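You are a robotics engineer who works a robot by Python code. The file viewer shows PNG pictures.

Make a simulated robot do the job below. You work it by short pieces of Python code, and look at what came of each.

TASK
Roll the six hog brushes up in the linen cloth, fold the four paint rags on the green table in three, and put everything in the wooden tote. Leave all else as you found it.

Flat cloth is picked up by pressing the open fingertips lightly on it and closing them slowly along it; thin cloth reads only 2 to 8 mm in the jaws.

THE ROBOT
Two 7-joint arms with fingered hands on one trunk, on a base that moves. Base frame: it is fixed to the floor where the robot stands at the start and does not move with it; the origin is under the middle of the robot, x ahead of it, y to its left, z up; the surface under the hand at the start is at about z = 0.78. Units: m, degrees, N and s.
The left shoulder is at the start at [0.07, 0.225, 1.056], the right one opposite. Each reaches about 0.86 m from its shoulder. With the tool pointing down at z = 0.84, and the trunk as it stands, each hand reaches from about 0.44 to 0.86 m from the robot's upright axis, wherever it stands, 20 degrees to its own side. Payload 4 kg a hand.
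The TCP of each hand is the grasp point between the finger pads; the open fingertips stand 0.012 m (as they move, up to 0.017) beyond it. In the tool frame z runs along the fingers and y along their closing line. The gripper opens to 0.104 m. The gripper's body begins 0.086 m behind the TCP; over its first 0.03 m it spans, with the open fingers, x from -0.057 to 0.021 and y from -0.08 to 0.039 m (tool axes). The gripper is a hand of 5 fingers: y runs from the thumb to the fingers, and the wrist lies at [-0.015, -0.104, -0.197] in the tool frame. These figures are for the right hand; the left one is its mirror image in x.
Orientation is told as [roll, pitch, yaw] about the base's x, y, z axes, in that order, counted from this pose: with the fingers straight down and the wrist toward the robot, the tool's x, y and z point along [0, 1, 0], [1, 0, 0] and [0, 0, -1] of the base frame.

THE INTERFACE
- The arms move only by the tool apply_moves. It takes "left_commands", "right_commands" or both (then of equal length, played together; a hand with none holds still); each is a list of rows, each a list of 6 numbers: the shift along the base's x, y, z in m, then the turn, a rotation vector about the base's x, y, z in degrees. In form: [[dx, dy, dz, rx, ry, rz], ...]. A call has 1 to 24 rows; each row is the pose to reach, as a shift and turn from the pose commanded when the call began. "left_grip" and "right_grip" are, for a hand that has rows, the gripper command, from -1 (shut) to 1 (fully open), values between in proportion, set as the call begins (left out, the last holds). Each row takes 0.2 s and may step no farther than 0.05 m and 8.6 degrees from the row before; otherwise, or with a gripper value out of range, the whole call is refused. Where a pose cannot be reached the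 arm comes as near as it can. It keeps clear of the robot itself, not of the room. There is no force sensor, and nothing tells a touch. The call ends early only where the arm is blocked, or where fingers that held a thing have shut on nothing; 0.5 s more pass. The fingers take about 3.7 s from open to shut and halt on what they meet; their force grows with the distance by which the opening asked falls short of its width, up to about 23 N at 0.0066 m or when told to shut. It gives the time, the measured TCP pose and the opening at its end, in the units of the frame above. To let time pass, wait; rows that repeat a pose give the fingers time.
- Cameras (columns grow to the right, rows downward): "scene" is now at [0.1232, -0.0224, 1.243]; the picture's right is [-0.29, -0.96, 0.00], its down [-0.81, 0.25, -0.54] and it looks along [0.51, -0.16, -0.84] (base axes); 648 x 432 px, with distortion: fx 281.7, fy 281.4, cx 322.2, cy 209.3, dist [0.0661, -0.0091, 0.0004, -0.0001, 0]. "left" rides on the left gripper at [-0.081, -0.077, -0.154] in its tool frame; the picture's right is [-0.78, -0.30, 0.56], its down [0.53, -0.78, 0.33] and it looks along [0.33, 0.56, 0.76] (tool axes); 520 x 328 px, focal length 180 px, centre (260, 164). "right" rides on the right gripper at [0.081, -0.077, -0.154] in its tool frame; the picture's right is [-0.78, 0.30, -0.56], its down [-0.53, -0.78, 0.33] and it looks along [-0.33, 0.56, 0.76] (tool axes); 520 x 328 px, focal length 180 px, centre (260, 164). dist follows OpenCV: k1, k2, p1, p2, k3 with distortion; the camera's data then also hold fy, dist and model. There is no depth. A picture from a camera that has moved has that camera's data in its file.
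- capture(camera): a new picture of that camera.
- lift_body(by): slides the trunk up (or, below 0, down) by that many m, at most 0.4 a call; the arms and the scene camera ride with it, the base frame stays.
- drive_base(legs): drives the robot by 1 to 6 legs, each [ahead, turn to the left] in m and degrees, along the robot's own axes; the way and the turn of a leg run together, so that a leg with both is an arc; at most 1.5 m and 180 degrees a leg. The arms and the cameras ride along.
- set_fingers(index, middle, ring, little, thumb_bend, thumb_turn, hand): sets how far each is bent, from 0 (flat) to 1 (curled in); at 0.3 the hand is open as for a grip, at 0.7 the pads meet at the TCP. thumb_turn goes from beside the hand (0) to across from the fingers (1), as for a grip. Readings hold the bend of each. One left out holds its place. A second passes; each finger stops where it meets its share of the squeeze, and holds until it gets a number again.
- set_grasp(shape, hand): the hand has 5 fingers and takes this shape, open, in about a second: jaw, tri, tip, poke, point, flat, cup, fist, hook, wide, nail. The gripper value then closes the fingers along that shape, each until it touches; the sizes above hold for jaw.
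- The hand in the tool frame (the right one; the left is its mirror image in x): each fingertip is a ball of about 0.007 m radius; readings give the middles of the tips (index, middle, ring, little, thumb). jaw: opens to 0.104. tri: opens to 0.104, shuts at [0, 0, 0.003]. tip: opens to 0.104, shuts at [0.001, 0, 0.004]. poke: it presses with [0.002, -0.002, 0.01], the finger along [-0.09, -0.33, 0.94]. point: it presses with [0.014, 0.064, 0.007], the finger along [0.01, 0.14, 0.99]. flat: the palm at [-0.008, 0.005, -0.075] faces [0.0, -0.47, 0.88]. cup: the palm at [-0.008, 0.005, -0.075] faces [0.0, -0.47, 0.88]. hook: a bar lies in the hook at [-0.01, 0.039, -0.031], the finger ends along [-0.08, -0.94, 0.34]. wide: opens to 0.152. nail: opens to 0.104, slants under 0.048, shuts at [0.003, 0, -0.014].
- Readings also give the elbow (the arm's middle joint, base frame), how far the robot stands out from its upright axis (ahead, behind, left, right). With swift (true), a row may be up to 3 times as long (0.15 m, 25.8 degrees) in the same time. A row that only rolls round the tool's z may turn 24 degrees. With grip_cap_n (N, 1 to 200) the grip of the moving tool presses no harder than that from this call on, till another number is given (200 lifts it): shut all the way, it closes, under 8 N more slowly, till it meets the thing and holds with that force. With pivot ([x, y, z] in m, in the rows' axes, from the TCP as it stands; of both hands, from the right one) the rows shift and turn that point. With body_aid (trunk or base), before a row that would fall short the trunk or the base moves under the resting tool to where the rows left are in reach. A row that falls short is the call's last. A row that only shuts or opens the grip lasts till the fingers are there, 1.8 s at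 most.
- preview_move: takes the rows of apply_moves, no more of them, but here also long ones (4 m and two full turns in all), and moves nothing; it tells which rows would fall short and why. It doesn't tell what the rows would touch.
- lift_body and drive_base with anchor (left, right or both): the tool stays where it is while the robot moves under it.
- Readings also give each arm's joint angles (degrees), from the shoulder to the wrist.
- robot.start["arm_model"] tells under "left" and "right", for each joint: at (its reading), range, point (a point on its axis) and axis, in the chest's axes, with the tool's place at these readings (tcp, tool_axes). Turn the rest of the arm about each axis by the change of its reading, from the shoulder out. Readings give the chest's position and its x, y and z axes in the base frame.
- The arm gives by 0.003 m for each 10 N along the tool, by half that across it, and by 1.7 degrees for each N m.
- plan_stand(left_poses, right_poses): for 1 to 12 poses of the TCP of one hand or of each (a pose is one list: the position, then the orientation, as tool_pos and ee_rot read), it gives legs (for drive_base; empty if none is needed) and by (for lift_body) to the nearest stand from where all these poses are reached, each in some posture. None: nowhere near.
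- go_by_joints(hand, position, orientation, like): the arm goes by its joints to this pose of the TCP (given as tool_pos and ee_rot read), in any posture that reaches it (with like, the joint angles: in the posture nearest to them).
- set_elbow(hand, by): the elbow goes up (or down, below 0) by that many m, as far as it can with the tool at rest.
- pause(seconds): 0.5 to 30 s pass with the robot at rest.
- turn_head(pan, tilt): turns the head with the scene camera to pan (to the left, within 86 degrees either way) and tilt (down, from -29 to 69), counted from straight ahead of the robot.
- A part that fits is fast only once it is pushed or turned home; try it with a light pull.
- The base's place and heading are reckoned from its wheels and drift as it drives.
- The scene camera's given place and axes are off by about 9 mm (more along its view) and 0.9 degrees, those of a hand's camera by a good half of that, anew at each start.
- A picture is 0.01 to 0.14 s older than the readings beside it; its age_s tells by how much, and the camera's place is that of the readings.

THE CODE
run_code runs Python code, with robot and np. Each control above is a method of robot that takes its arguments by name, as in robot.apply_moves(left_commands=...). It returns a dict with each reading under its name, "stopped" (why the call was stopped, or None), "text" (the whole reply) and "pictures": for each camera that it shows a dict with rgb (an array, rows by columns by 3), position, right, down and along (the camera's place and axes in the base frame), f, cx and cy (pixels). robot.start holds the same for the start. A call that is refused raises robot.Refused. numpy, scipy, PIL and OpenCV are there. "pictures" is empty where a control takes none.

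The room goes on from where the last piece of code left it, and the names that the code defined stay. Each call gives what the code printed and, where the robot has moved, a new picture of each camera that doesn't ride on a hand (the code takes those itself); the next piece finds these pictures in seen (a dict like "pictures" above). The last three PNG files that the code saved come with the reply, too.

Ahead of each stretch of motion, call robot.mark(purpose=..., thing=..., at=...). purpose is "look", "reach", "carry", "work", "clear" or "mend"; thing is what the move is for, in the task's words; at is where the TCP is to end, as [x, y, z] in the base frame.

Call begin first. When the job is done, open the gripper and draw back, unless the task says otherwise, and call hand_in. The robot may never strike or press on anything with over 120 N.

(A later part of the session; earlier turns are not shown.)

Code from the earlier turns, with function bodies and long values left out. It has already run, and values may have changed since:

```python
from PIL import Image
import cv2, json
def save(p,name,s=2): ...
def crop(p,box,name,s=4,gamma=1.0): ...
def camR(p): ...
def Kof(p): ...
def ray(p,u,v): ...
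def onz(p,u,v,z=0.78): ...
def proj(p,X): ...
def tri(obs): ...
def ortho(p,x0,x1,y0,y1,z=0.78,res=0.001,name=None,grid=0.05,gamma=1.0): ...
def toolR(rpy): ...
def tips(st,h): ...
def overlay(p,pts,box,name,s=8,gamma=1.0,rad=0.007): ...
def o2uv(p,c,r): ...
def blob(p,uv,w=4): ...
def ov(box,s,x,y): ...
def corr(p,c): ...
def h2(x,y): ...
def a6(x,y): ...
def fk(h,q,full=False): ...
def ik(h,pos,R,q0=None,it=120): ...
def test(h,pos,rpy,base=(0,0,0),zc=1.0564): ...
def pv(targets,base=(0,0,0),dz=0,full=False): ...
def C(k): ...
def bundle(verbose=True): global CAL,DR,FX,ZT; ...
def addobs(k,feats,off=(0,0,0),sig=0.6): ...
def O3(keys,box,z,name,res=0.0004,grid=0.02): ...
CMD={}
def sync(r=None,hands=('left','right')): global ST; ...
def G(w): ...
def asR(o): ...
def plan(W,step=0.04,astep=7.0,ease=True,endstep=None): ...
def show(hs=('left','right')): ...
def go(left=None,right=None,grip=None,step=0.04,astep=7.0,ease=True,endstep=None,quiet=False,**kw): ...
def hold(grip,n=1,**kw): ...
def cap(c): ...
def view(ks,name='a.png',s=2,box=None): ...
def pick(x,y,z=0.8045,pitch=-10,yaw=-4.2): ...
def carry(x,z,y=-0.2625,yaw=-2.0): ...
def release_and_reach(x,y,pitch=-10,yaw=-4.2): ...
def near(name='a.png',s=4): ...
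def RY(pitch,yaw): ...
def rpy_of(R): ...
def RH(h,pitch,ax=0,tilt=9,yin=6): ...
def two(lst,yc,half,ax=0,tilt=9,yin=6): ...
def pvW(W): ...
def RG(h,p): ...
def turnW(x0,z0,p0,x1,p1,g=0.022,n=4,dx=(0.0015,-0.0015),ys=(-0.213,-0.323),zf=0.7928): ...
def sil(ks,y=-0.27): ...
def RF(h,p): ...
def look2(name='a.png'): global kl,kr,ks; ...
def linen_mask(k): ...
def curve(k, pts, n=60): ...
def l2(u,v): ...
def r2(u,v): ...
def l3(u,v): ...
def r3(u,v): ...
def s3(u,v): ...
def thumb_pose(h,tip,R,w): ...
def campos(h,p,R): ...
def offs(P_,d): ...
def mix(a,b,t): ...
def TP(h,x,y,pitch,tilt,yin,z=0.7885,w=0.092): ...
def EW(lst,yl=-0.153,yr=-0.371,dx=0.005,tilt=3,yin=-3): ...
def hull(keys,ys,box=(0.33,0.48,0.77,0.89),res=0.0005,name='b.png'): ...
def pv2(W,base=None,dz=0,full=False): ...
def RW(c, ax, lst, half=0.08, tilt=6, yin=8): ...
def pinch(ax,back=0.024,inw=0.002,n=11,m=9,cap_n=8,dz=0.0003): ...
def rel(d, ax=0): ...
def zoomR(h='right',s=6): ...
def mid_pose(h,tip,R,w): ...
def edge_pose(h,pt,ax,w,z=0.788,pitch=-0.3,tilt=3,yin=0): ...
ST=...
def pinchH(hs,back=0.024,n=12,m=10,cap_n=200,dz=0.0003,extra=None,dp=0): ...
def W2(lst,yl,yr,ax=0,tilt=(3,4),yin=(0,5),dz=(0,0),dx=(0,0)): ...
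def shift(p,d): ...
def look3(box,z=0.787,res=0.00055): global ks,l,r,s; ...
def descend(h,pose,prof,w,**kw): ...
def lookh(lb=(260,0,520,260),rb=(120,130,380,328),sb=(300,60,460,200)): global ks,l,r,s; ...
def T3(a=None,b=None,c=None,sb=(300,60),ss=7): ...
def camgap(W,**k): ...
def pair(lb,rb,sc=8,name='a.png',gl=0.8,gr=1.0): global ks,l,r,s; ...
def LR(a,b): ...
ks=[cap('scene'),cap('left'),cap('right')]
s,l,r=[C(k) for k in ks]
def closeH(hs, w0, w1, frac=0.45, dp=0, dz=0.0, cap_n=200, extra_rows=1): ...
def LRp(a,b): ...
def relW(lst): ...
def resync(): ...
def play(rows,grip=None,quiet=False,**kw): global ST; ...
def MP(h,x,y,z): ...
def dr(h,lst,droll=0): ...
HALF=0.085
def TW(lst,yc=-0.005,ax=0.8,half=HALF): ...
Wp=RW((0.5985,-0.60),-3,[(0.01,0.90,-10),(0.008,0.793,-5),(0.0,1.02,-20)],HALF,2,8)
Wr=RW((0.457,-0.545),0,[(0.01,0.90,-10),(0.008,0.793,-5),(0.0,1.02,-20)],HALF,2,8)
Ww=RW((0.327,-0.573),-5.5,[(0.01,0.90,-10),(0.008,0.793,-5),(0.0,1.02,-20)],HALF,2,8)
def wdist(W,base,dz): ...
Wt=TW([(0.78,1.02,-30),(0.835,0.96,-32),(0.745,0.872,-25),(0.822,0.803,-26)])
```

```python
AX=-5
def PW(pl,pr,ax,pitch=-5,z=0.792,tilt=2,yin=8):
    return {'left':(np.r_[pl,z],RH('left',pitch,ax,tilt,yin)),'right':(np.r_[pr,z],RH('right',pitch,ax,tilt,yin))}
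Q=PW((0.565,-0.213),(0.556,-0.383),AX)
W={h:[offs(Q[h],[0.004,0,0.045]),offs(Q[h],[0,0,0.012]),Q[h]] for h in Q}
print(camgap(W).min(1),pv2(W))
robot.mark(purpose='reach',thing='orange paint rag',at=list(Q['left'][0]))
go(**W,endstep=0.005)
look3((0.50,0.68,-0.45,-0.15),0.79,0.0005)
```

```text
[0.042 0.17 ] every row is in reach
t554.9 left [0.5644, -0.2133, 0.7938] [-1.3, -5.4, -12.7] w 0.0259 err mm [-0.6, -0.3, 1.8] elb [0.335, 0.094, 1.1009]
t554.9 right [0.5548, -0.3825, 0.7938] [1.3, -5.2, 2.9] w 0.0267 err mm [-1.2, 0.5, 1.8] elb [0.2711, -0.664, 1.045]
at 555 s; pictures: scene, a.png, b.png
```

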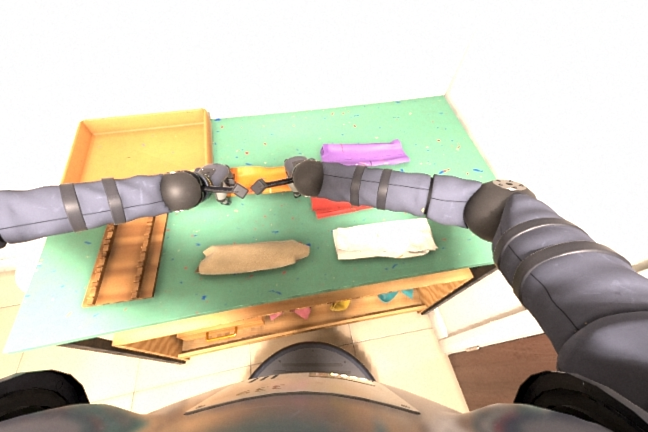

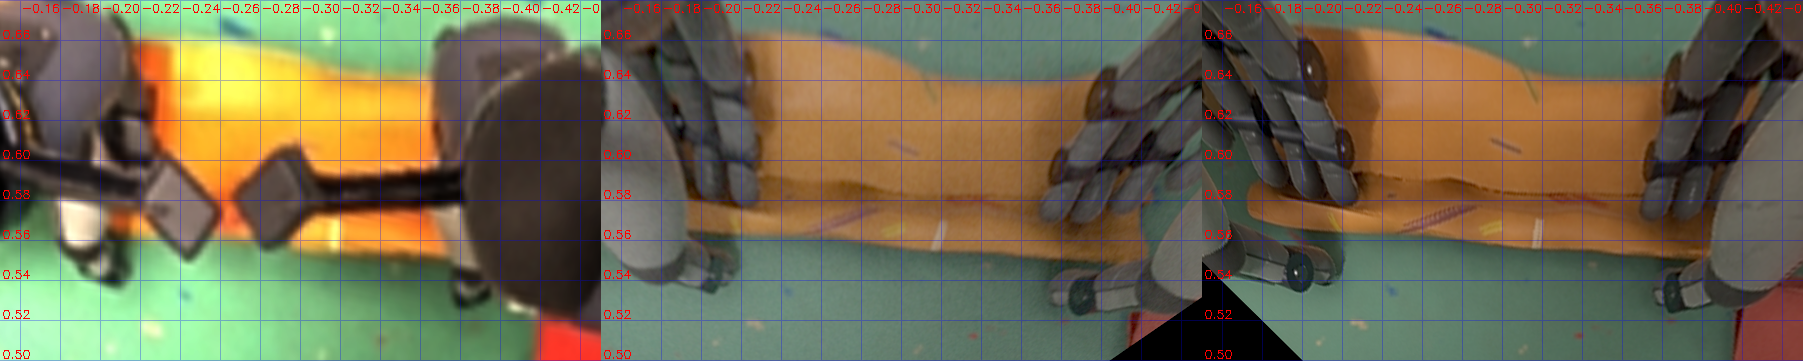

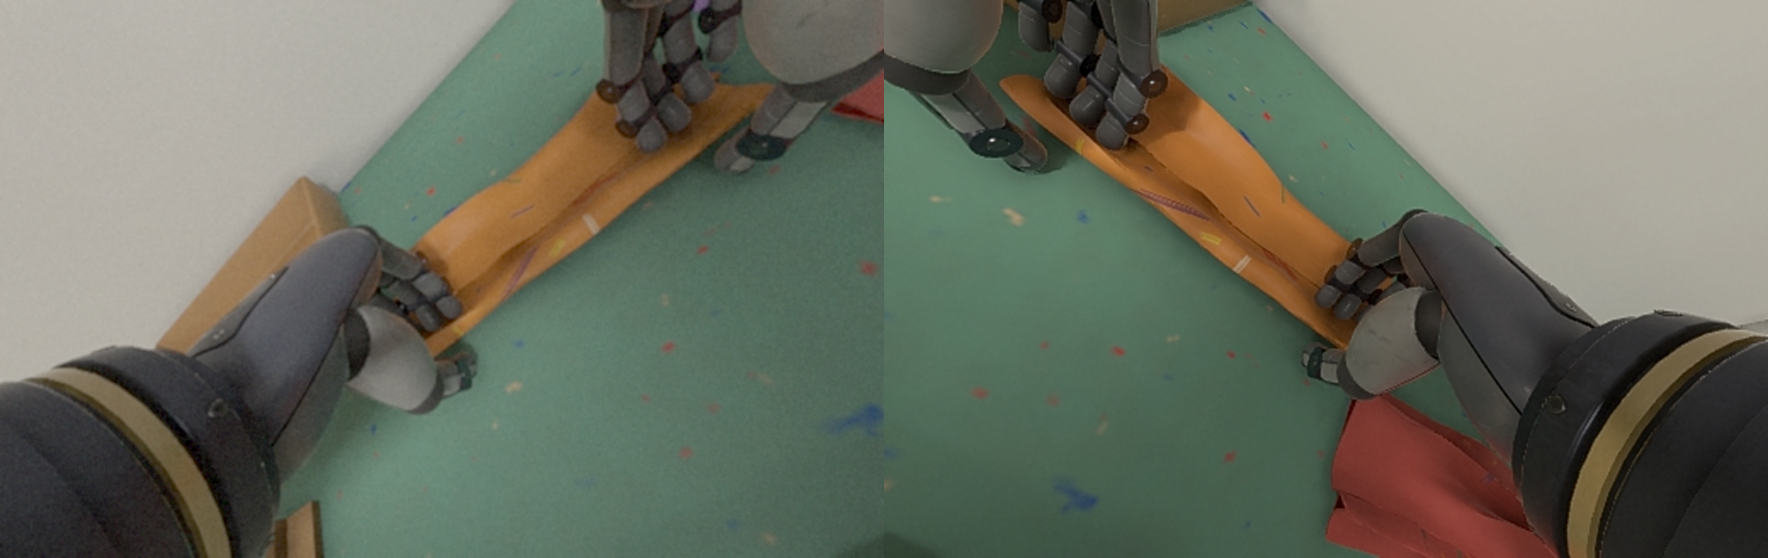

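```python
def zoom(name='a.png'):
    a=np.hstack([overlay(l,[],(220,140,320,240),None,4.6,0.6),overlay(l,[],(340,20,480,120),None,4.6,0.6)])
    b=np.hstack([overlay(r,[],(40,20,180,120),None,4.6,0.75),overlay(r,[],(200,140,300,240),None,4.6,0.75)])
    Image.fromarray(np.vstack([a,b])).save(name)
zoom()
```

```text
at 555 s; pictures: a.png
```

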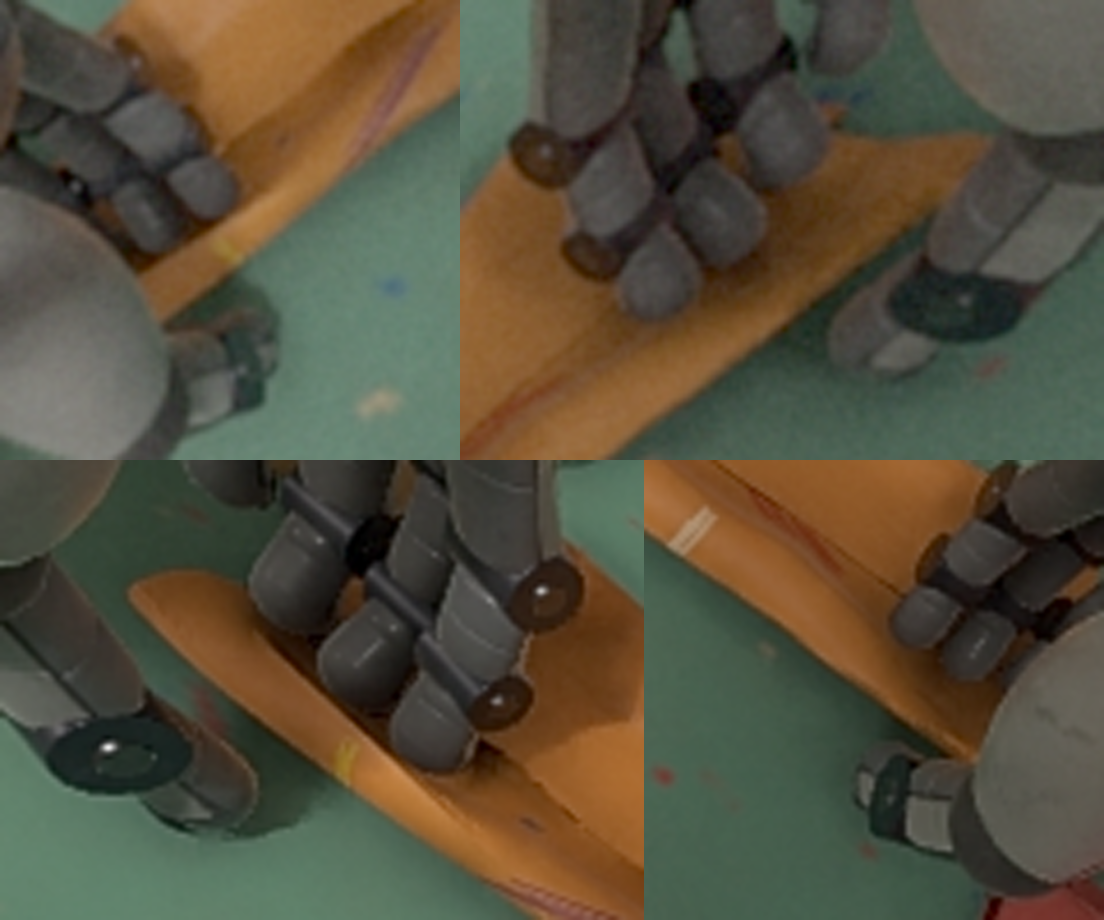

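```python
def shutH(fw=(0.0,0.0),dz=0.0005,n=6,m=5):
    t=np.minimum(1,np.arange(1,n+1)/m)[:,None]; rows={}
    for h,f in zip(('left','right'),fw):
        u=CMD[h][1][:,1].copy(); u[2]=0; u/=np.linalg.norm(u)
        rows[h]=np.c_[t*(f*u+[0,0,dz]),np.zeros((n,3))]
    return play(rows,{h:-1 for h in rows},grip_cap_n=200)
robot.mark(purpose='reach',thing='orange paint rag',at=list(CMD['left'][0]))
shutH((0.004,0.0))
look3((0.50,0.68,-0.45,-0.15),0.79,0.0005); zoom('b.png')
```

```text
t557.1 left [0.5684, -0.2159, 0.796] [-1.4, -5.6, -12.8] w 0.0 err mm [-0.5, -2.0, 3.5] elb [0.337, 0.093, 1.101]
t557.1 right [0.5554, -0.3828, 0.7945] [1.3, -5.3, 2.9] w 0.0 err mm [-0.6, 0.2, 2.0] elb [0.2711, -0.664, 1.045]
at 557 s; pictures: scene, a.png, b.png
```

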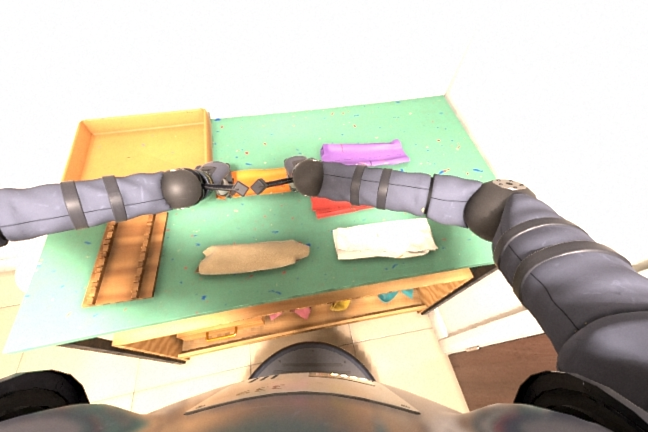

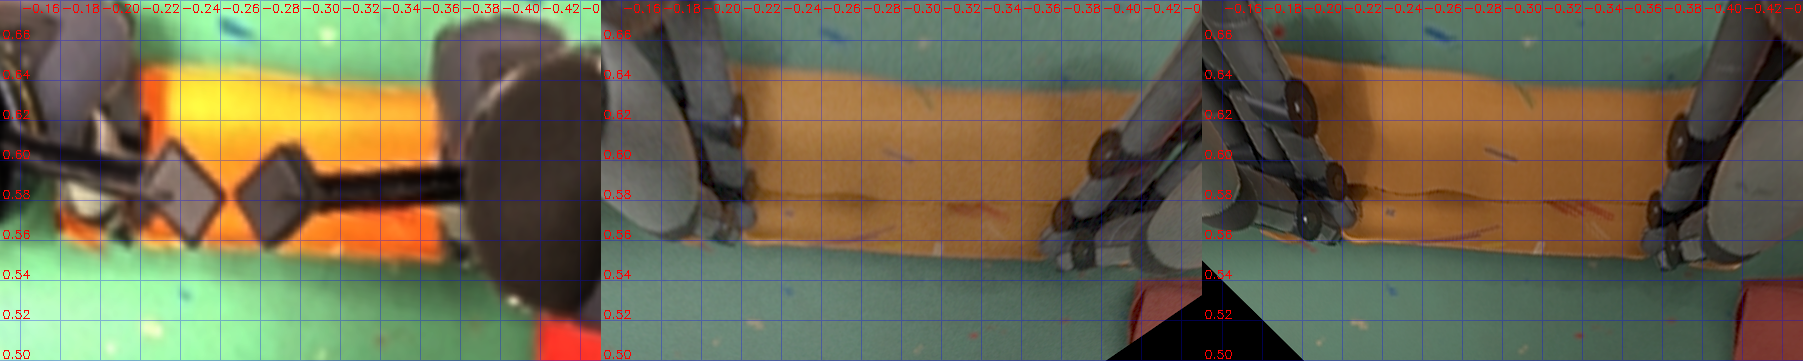

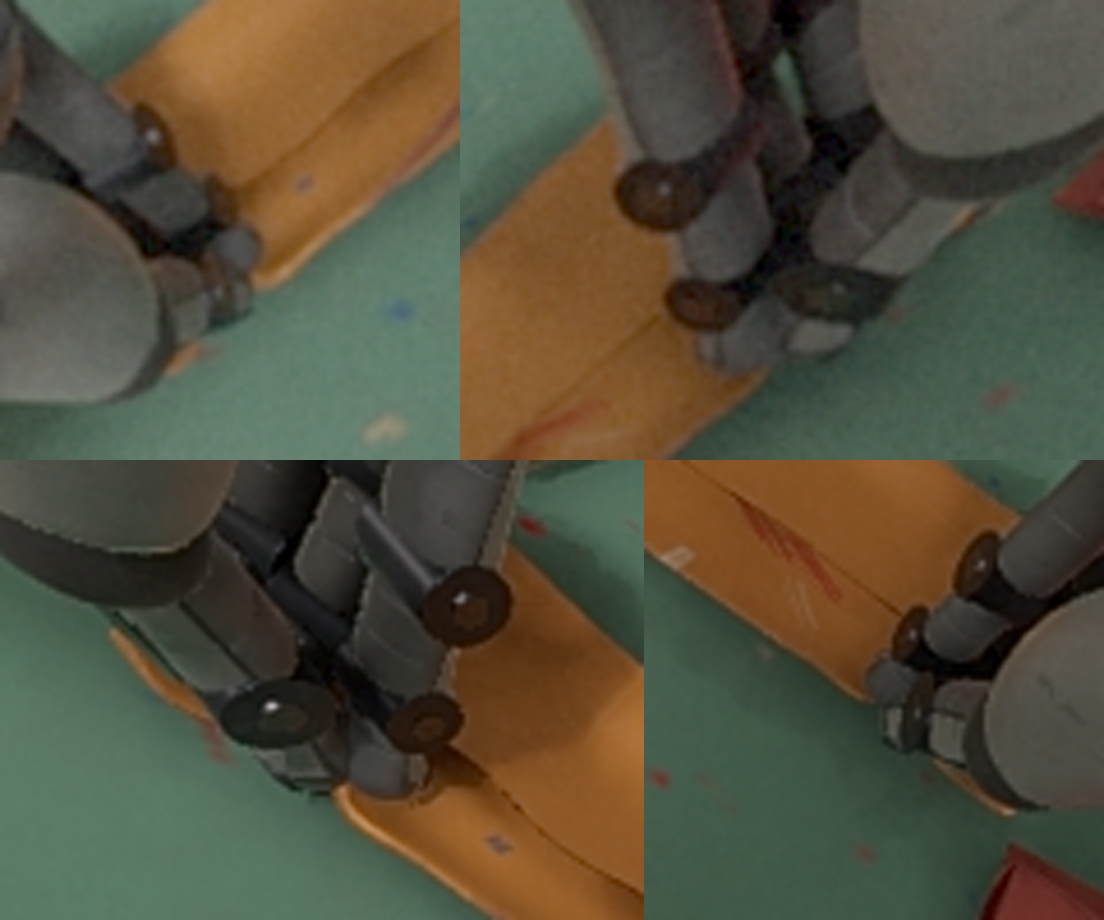

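```python
for h in ('left','right'):
    T=np.array(ST[h+'_fingertips']); print(h,ST[h+'_bend'],T.round(4).tolist(),np.linalg.norm(T[:2]-T[4],axis=1).round(4)); print(np.array(tips(ST,h)).round(4).tolist())
Image.fromarray(np.hstack([overlay(r,[],(80,70,150,120),None,12,0.7),overlay(l,[],(365,70,435,120),None,12,0.6)])).save('a.png')
```

```text
left [0.69, 0.72, 0.72, 0.72, 0.7, 1.0] [[-0.0059, 0.0036, 0.0039], [0.0119, -0.0031, 0.0019], [0.0268, 0.0, 0.0008], [0.0424, 0.0028, -0.0114], [0.0014, -0.0039, 0.003]] [0.0105 0.0106]
[[0.5709, -0.2226, 0.7926], [0.5682, -0.2037, 0.7935], [0.5745, -0.1898, 0.7946], [0.5796, -0.1747, 0.8066], [0.5652, -0.2138, 0.7926]]
right [0.7, 0.71, 0.72, 0.72, 0.7, 1.0] [[0.0058, 0.0026, 0.0039], [-0.0126, 0.0015, 0.0046], [-0.0278, -0.0014, 0.0004], [-0.0436, 0.0018, -0.0119], [-0.0018, -0.0046, 0.0031]] [0.0105 0.0125]
[[0.558, -0.3768, 0.791], [0.558, -0.3952, 0.7898], [0.5555, -0.4106, 0.7933], [0.5584, -0.4266, 0.8055], [0.5512, -0.3847, 0.7909]]
at 557 s; pictures: a.png
```

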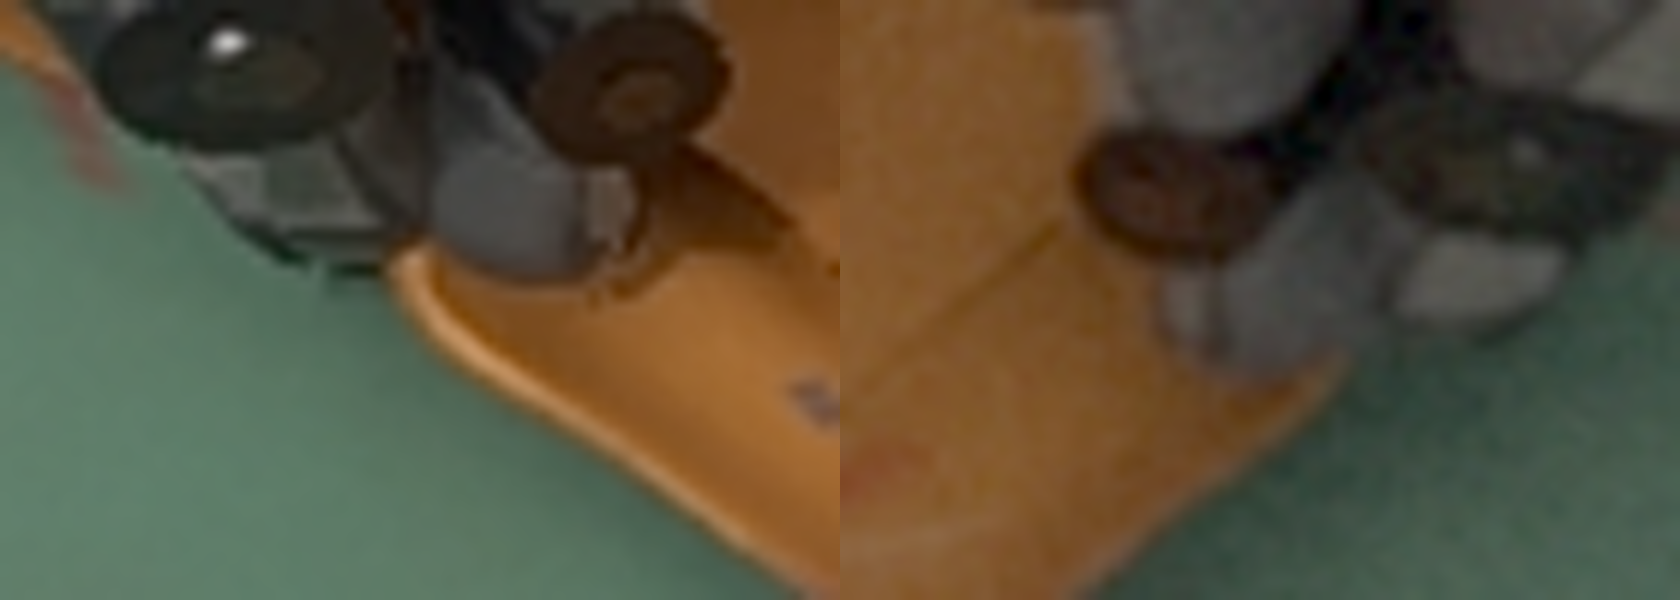

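```python
robot.mark(purpose='carry',thing='orange paint rag',at=list(CMD['left'][0]+[0,0,0.022]))
go(**relW([(0.002,0.815,0)]),step=0.008)
look3((0.50,0.68,-0.45,-0.15),0.79,0.0005); zoom('b.png')
```

```text
t558.9 left [0.5711, -0.2147, 0.8149] [-1.3, -5.4, -12.7] w 0.0 err mm [0.2, -0.6, -0.1] elb [0.339, 0.097, 1.113]
t558.9 right [0.5578, -0.3827, 0.8148] [1.3, -5.1, 2.9] w 0.0 err mm [-0.2, 0.5, -0.2] elb [0.275, -0.668, 1.053]
at 559 s; pictures: scene, a.png, b.png
```

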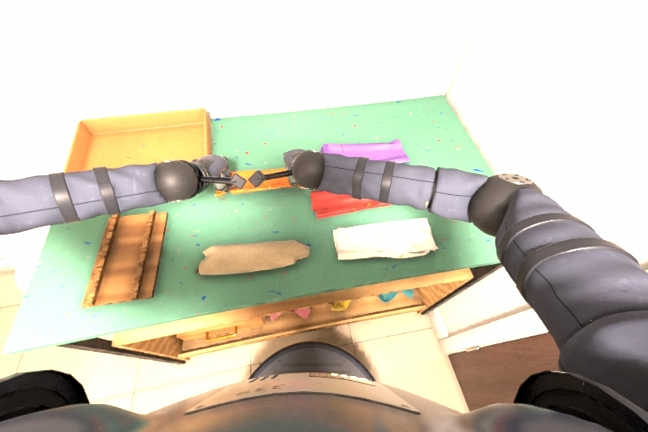

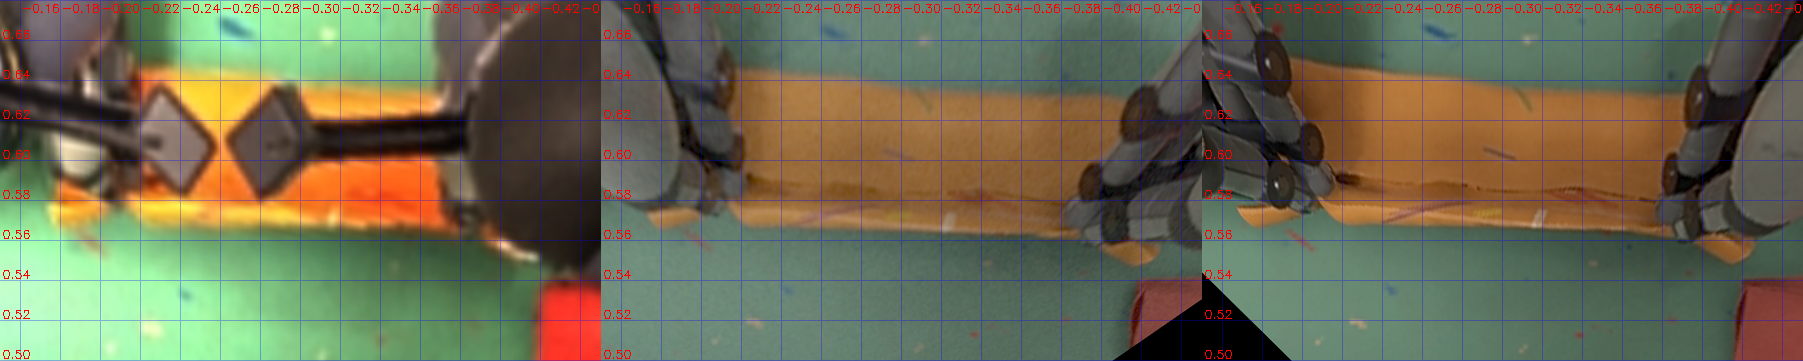

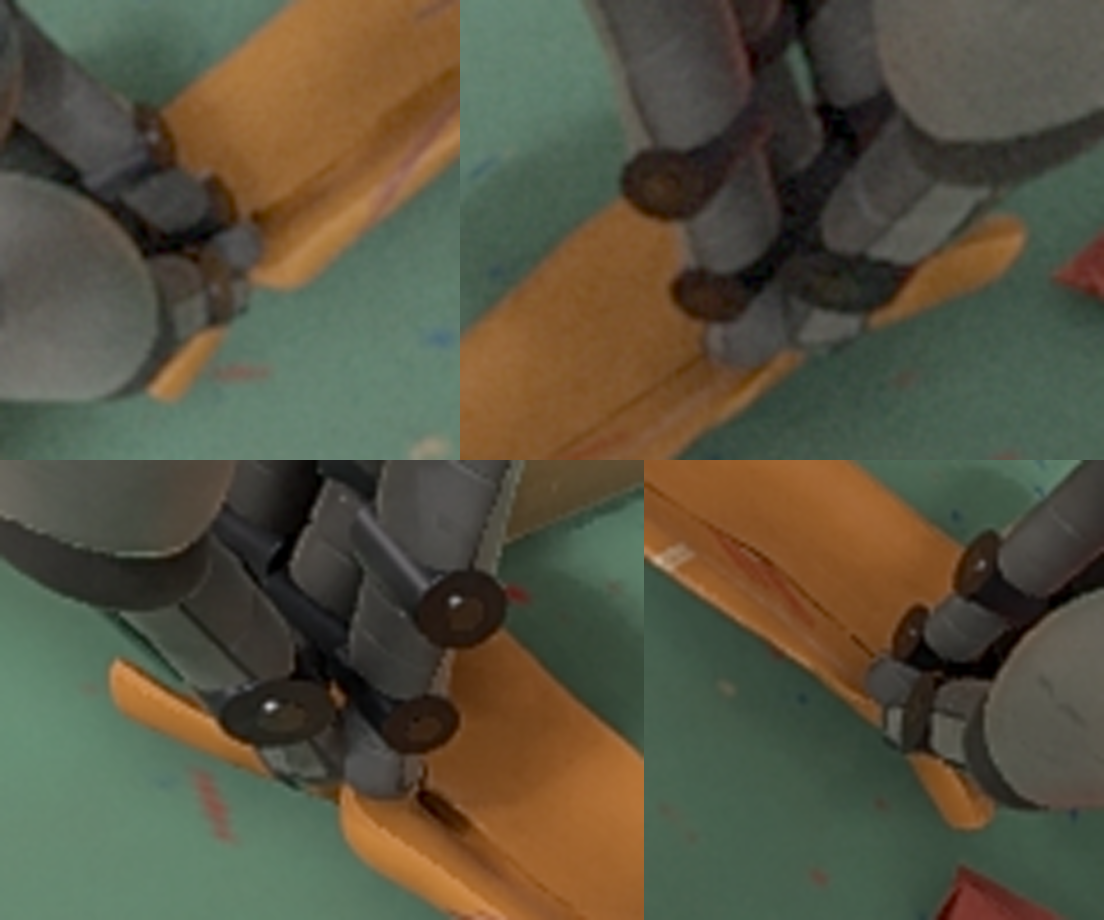

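```python
W=relW([(0.012,0.87,-4),(0.035,0.95,-12),(0.05,1.02,-18)])
print(pv2(W),camgap(W).min(1))
robot.mark(purpose='carry',thing='orange paint rag',at=list(W['left'][-1][0]))
go(**W,step=0.025)
look3((0.50,0.72,-0.45,-0.15),0.79,0.0005)
```

```text
every row is in reach [0.041 0.17 ]
t561.4 left [0.621, -0.2183, 1.0201] [1.2, -22.9, -13.3] w 0.0 err mm [0.3, 0.1, 0.1] elb [0.337, 0.119, 1.179]
t561.4 right [0.6082, -0.3871, 1.0205] [-1.3, -23.0, 3.7] w 0.0 err mm [0.4, 0.4, 0.5] elb [0.301, -0.688, 1.136]
at 562 s; pictures: scene, a.png, b.png
```

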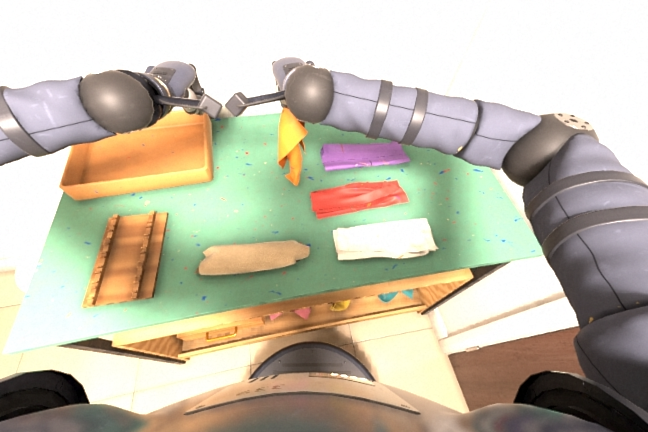

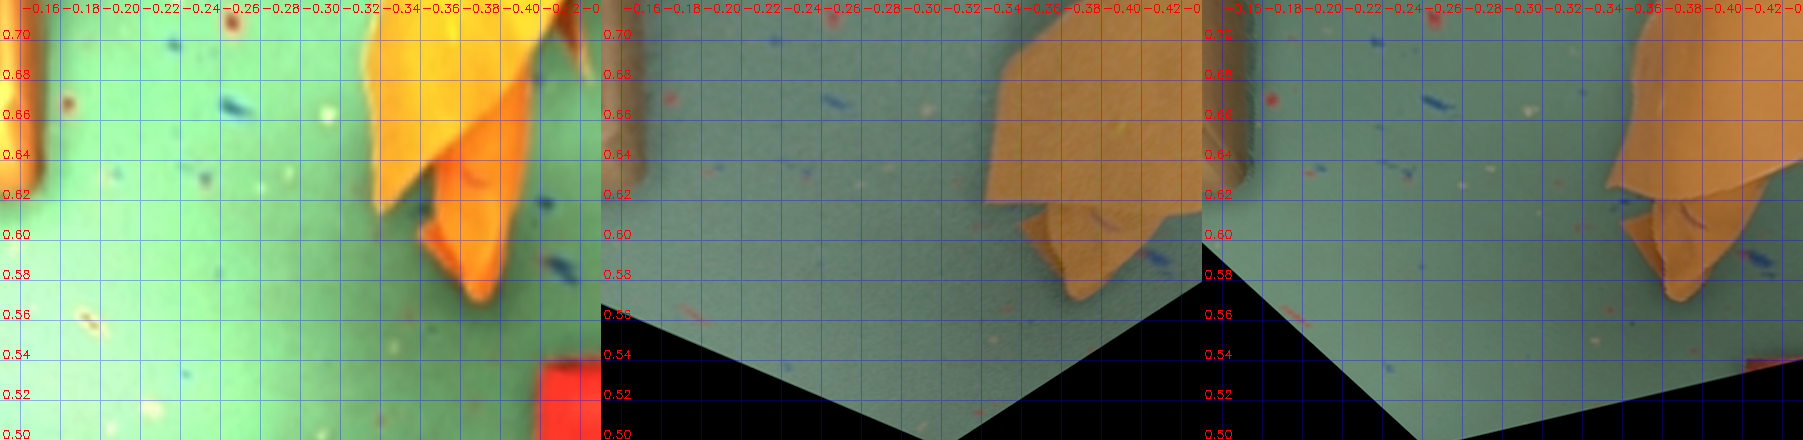

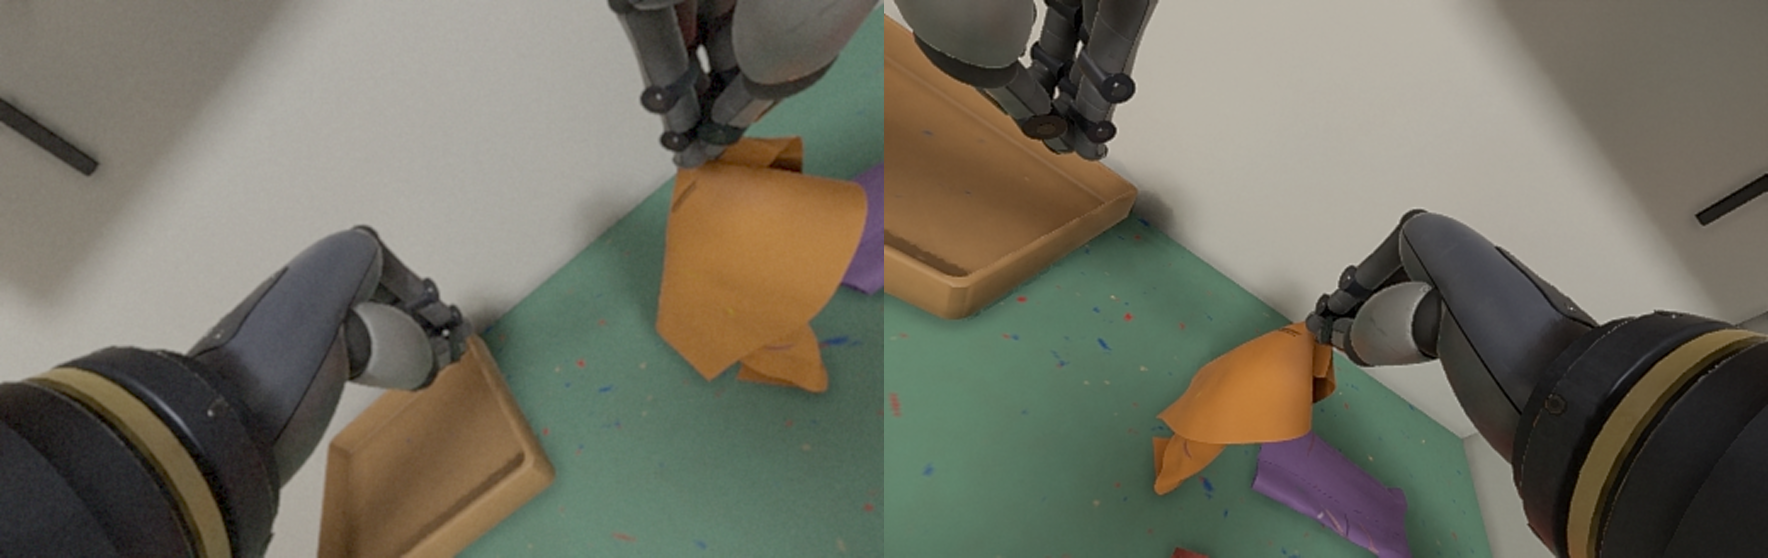

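```python
A=overlay(s,[],(260,90,330,200),None,7,2.0); B=overlay(l,[],(370,70,520,240),None,770/170,0.6); Cc=overlay(r,[],(140,175,280,300),None,5,0.75)
H=max(i.shape[0] for i in (A,B,Cc)); Image.fromarray(np.hstack([np.pad(i,((0,H-i.shape[0]),(0,0),(0,0))) for i in (A,B,Cc)])).save('a.png')
print(A.shape,B.shape,Cc.shape,[np.round(c['position'],3) for c in (s,l,r)])
```

```text
(770, 490, 3) (770, 679, 3) (625, 700, 3) [array([ 0.107, -0.347,  1.409]), array([ 0.472, -0.267,  1.138]), array([ 0.465, -0.313,  1.133])]
at 562 s; pictures: a.png
```

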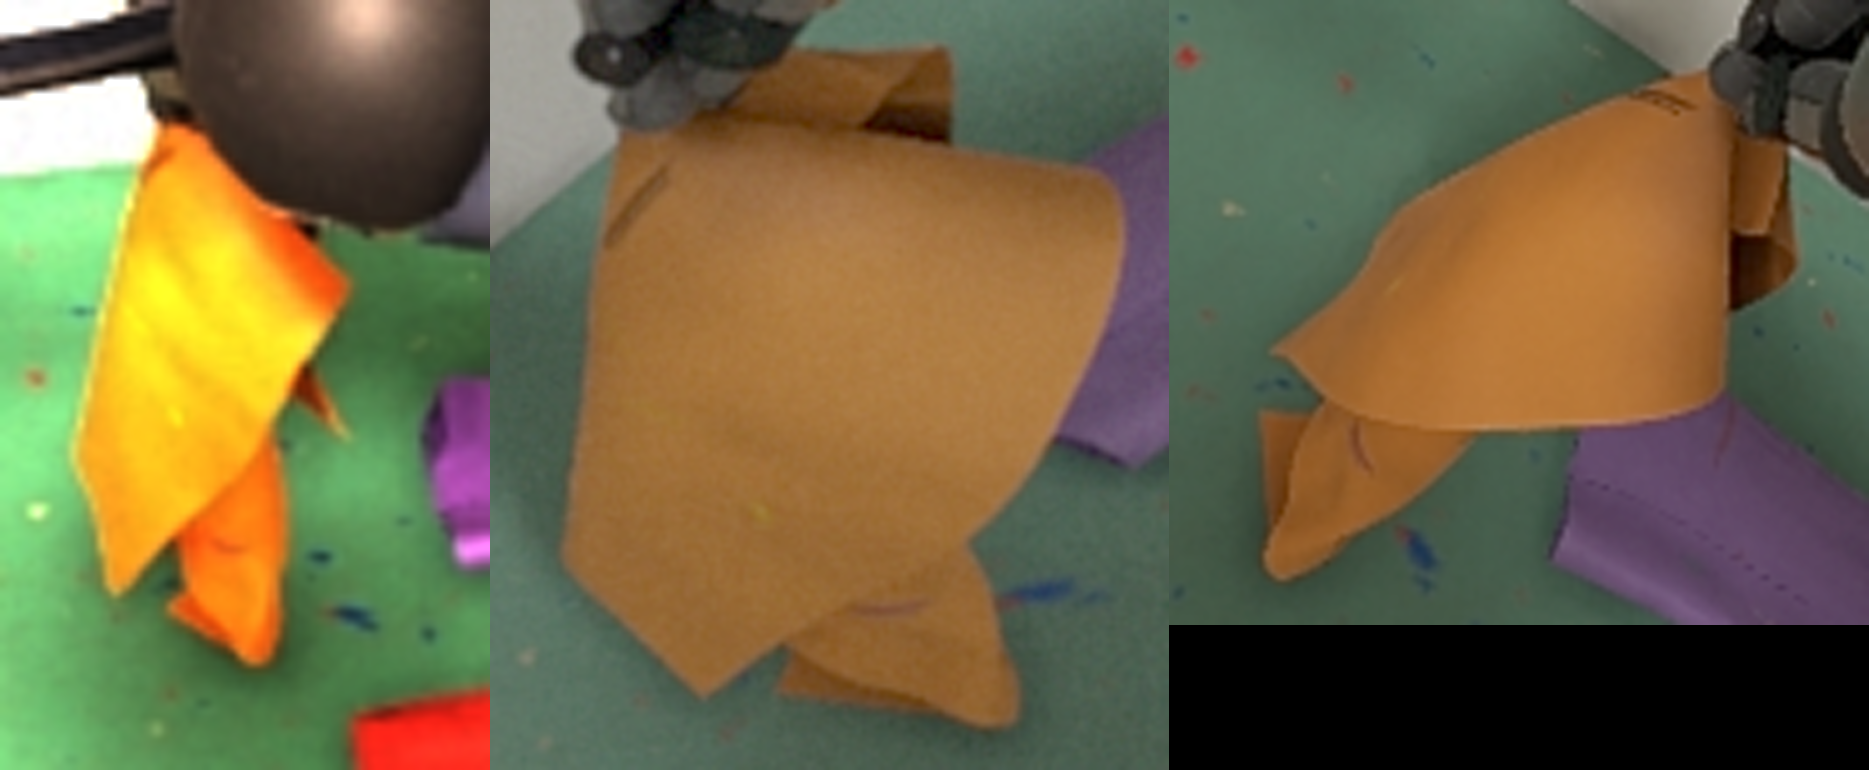

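```python
def px(u,v,x0,box,sc): return (box[0]+(u-x0+0.5)/sc-0.5, box[1]+(v+0.5)/sc-0.5)
fs=lambda u,v:(s,*px(u,v,0,(260,90),7)); fl=lambda u,v:(l,*px(u,v,490,(370,70),770/170)); fr=lambda u,v:(r,*px(u,v,1169,(140,175),5))
Pp_=np.array(ST['right_tool_pos'])+toolR(ST['right_ee_rot'])@[0,0,0.008]
for n,a,b,c in (('c1',(120,595),(705,697),(1272,350)),('fold',(75,455),(563,560),(1400,210)),('yel',(175,417),(762,513),(1393,285)),('rf',(350,285),(1118,190),(1722,395)),('tip',(258,665),(1010,722),(1280,578)),('lc',(168,605),(778,692),(1260,410)),('pur',(230,548),(890,608),(1358,447)),('dark',(160,160),(640,205),(1662,100))):
    X,e=tri([fs(*a),fl(*b),fr(*c)]); print(n,X.round(3),np.round(np.linalg.norm(X-Pp_),3),e)
print(Pp_)
```

```text
c1 [ 0.627 -0.347  0.777] 0.24 [array([ 1.8, -1.2]), array([-1.2, -1.9]), array([-5.7,  1.5])]
fold [ 0.657 -0.344  0.838] 0.186 [array([ 3.6, -3.7]), array([ 2.6, -0.7]), array([-10.1,  -0.5])]
yel [ 0.605 -0.366  0.891] 0.124 [array([-1.9,  0.5]), array([-3.8, -0.3]), array([3.6, 3.7])]
rf [ 0.579 -0.428  0.961] 0.073 [array([-0.8,  2.1]), array([-4.2, -4.4]), array([0.8, 0.8])]
tip [ 0.571 -0.39   0.788] 0.229 [array([ 0.1, -0. ]), array([0.4, 0.1]), array([-0.1, -0.3])]
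lc [ 0.611 -0.36   0.783] 0.232 [array([ 0.2, -0.2]), array([-0.6, -0.1]), array([-0.4,  0.5])]
pur [ 0.592 -0.384  0.834] 0.181 [array([-0.2,  0.1]), array([-0.4, -0.1]), array([0.3, 0.3])]
dark [ 0.618 -0.377  0.991] 0.026 [array([-0.1, -0.1]), array([-0.8, -0.7]), array([-0.6,  0.9])]
[ 0.61133024 -0.38707945  1.01313786]
at 562 s; pictures: none, as the robot has not moved
```

```python
def three(bs=(260,90,330,200),bl=(370,70,520,240),br=(140,175,280,300),sc=(7,4.5,5)):
    global ks,s,l,r,fs,fl,fr
    ks=[cap('scene'),cap('left'),cap('right')]; s,l,r=[C(k) for k in ks]
    I=[overlay(s,[],bs,None,sc[0],2.0),overlay(l,[],bl,None,sc[1],0.6),overlay(r,[],br,None,sc[2],0.75)]
    H=max(i.shape[0] for i in I); Image.fromarray(np.hstack([np.pad(i,((0,H-i.shape[0]),(0,0),(0,0))) for i in I])).save('a.png')
    x1=I[0].shape[1]; x2=x1+I[1].shape[1]
    fs=lambda u,v:(s,*px(u,v,0,bs,sc[0])); fl=lambda u,v:(l,*px(u,v,x1,bl,sc[1])); fr=lambda u,v:(r,*px(u,v,x2,br,sc[2]))
three()
```

```text
at 565 s; pictures: a.png
```

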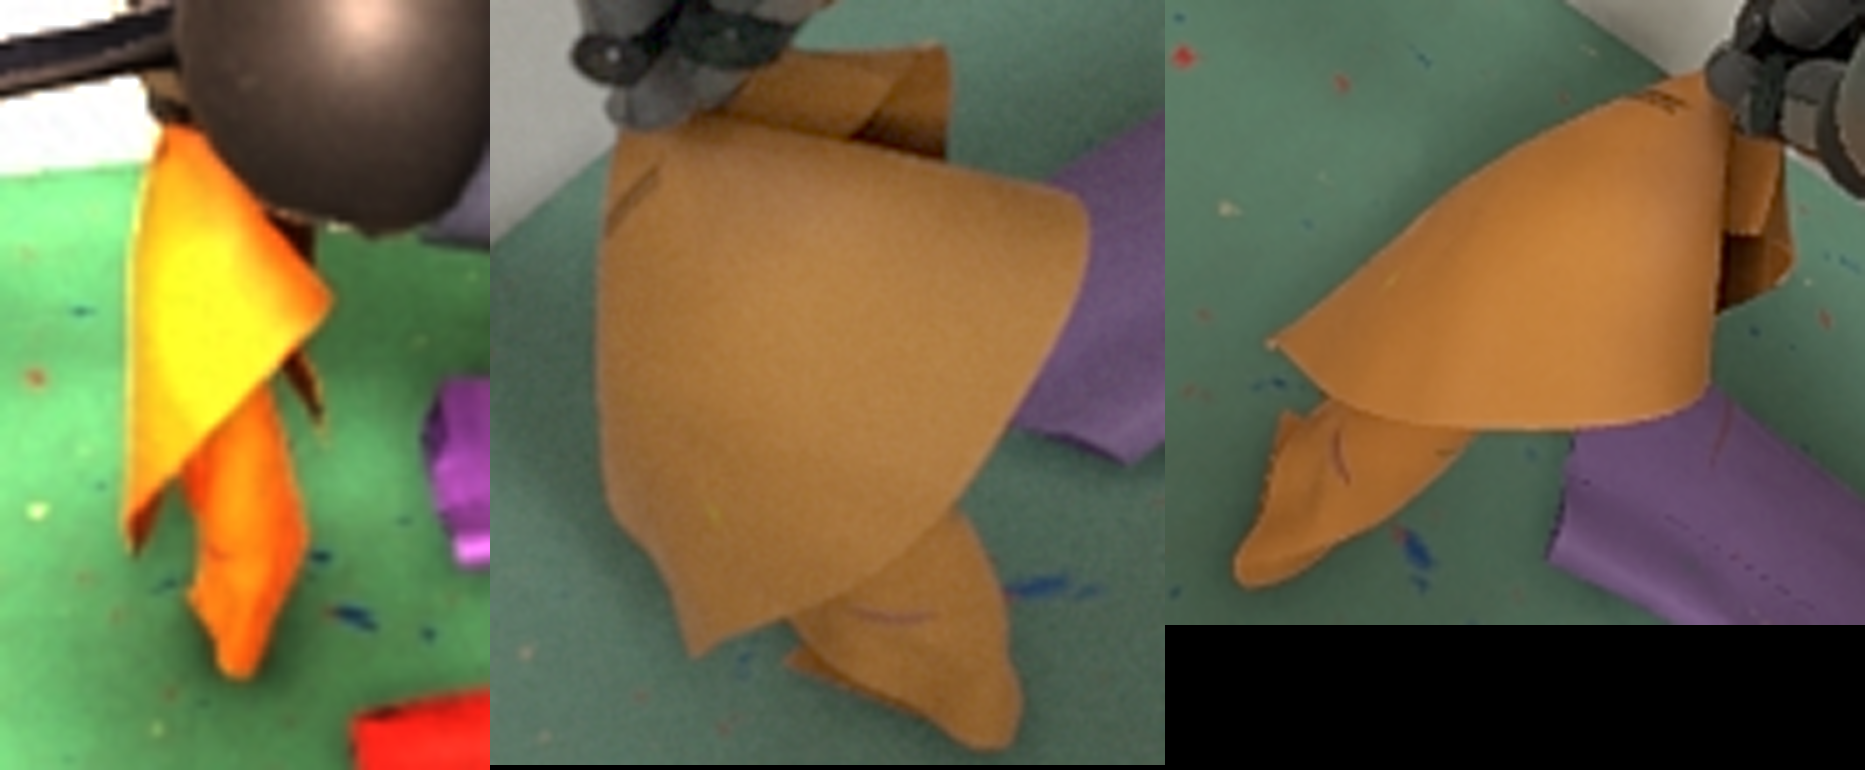

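```python
import time
time.sleep(3.5)
three()
```

```text
at 565 s; pictures: a.png
```

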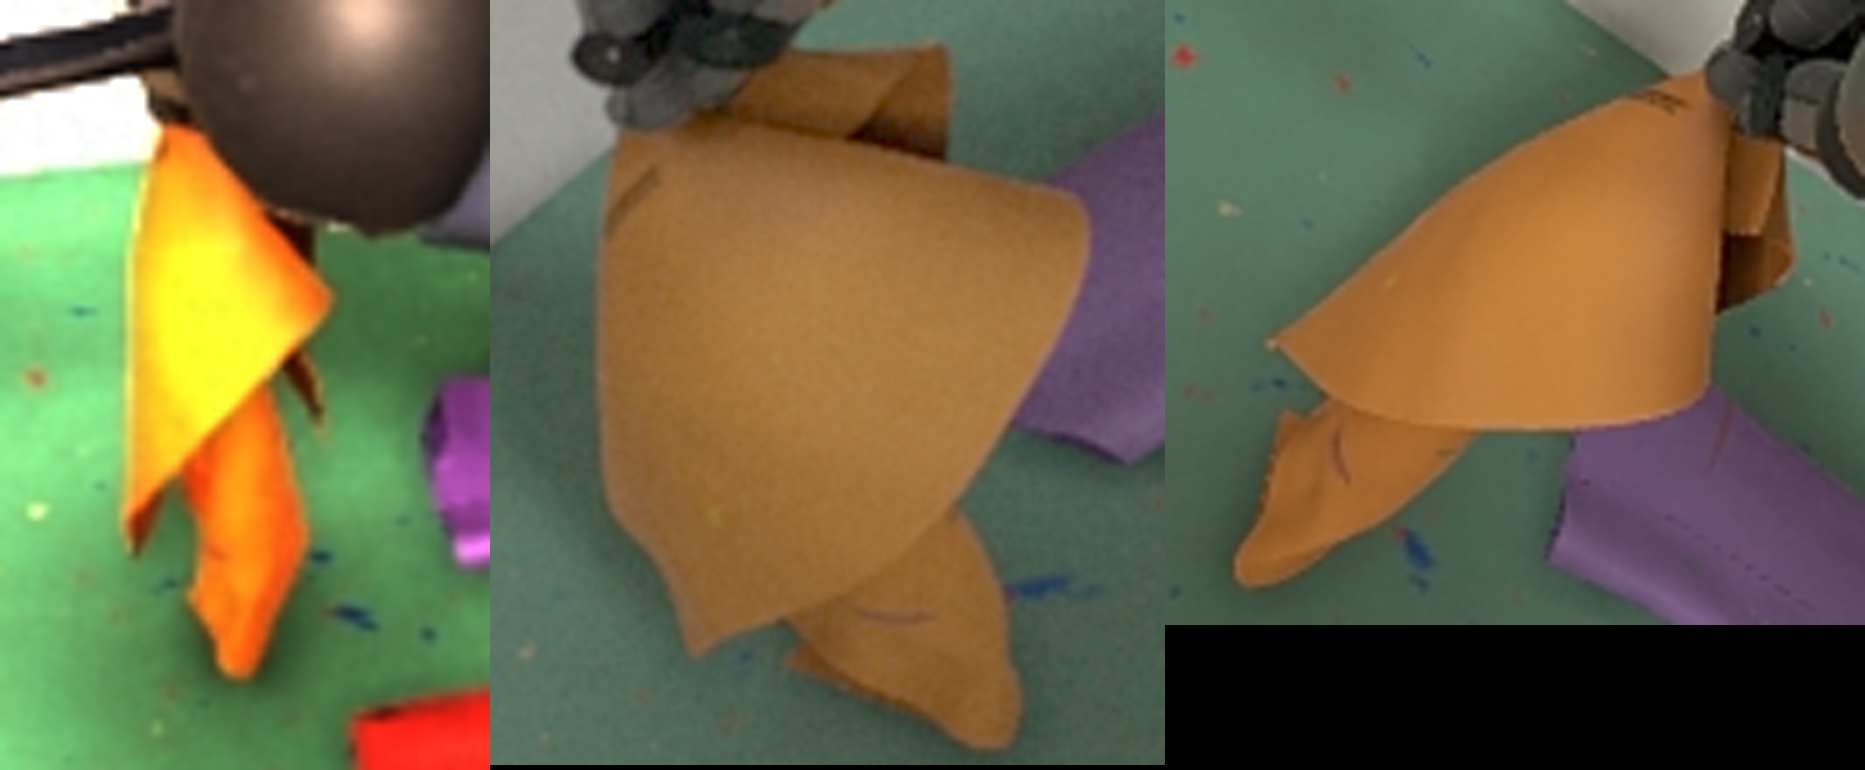

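```python
for n,a,b,c in (('c1',(135,552),(697,657),(1270,345)),('yel',None,(714,515),(1390,281)),('rf',(331,297),(1085,215),(1707,392)),('tip',(238,678),(995,748),(1245,585)),('lc',(190,600),(783,662),(1284,412)),('pur',(220,556),(890,619),(1337,460))):
    X,e=tri(([fs(*a)] if a else [])+[fl(*b),fr(*c)]); print(n,X.round(3),np.round(np.linalg.norm(X-Pp_),3),e)
# ortho onto vertical planes x=const for the three cameras
def vortho(p,x,y0,y1,z0,z1,res=0.0005,gamma=1.0,grid=0.02):
    zs=np.arange(z1,z0,-res); ys=np.arange(y1,y0,-res); Z,Y=np.meshgrid(zs,ys,indexing='ij')
    uv=proj(p,np.stack([np.full(Z.size,x),Y.ravel(),Z.ravel()],1)).reshape(Z.shape+(2,)).astype(np.float32)
    im=cv2.remap(p['rgb'],uv[...,0],uv[...,1],cv2.INTER_CUBIC); im=(255*(im/255.)**gamma).astype(np.uint8); ov=im.copy()
    for z in np.arange(np.ceil(z0/grid)*grid,z1,grid):
        k=int(round((z1-z)/res)); cv2.line(ov,(0,k),(im.shape[1],k),(0,0,255),1)
    for y in np.arange(np.ceil(y0/grid)*grid,y1,grid):
        k=int(round((y1-y)/res)); cv2.line(ov,(k,0),(k,im.shape[0]),(0,0,255),1)
    im=cv2.addWeighted(ov,0.3,im,0.7,0)
    for z in np.arange(np.ceil(z0/grid)*grid,z1,grid): cv2.putText(im,'%.2f'%z,(2,int(round((z1-z)/res))-2),0,0.4,(255,0,0),1)
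    for y in np.arange(np.ceil(y0/grid)*grid,y1,2*grid): cv2.putText(im,'%.2f'%y,(int(round((y1-y)/res))+1,12),0,0.4,(255,0,0),1)
    return im
Image.fromarray(np.vstack([np.hstack([vortho(c,x,-0.48,-0.28,0.77,1.03,0.0005,g) for c,g in ((s,2),(l,0.6),(r,0.75))]) for x in (0.61,0.635)])).save('a.png')
```

```text
c1 [ 0.624 -0.35   0.801] 0.215 [array([-0. ,  0.2]), array([ 0.4, -0.6]), array([-0.4, -0.4])]
yel [ 0.603 -0.357  0.9  ] 0.117 [array([0., 0.]), array([ 0., -0.])]
rf [ 0.578 -0.422  0.96 ] 0.072 [array([-0.3,  1.3]), array([-2. , -4.8]), array([-1.1,  0.6])]
tip [ 0.567 -0.381  0.786] 0.231 [array([ 0.2, -0. ]), array([ 0.9, -0.1]), array([-0.6, -0.6])]
lc [ 0.617 -0.369  0.777] 0.237 [array([ 0.3, -0.3]), array([-0.2,  0.7]), array([-0.1,  0.1])]
pur [ 0.587 -0.38   0.836] 0.179 [array([-0. ,  0.1]), array([0.5, 0.3]), array([ 0.3, -0.5])]
at 565 s; pictures: a.png
```

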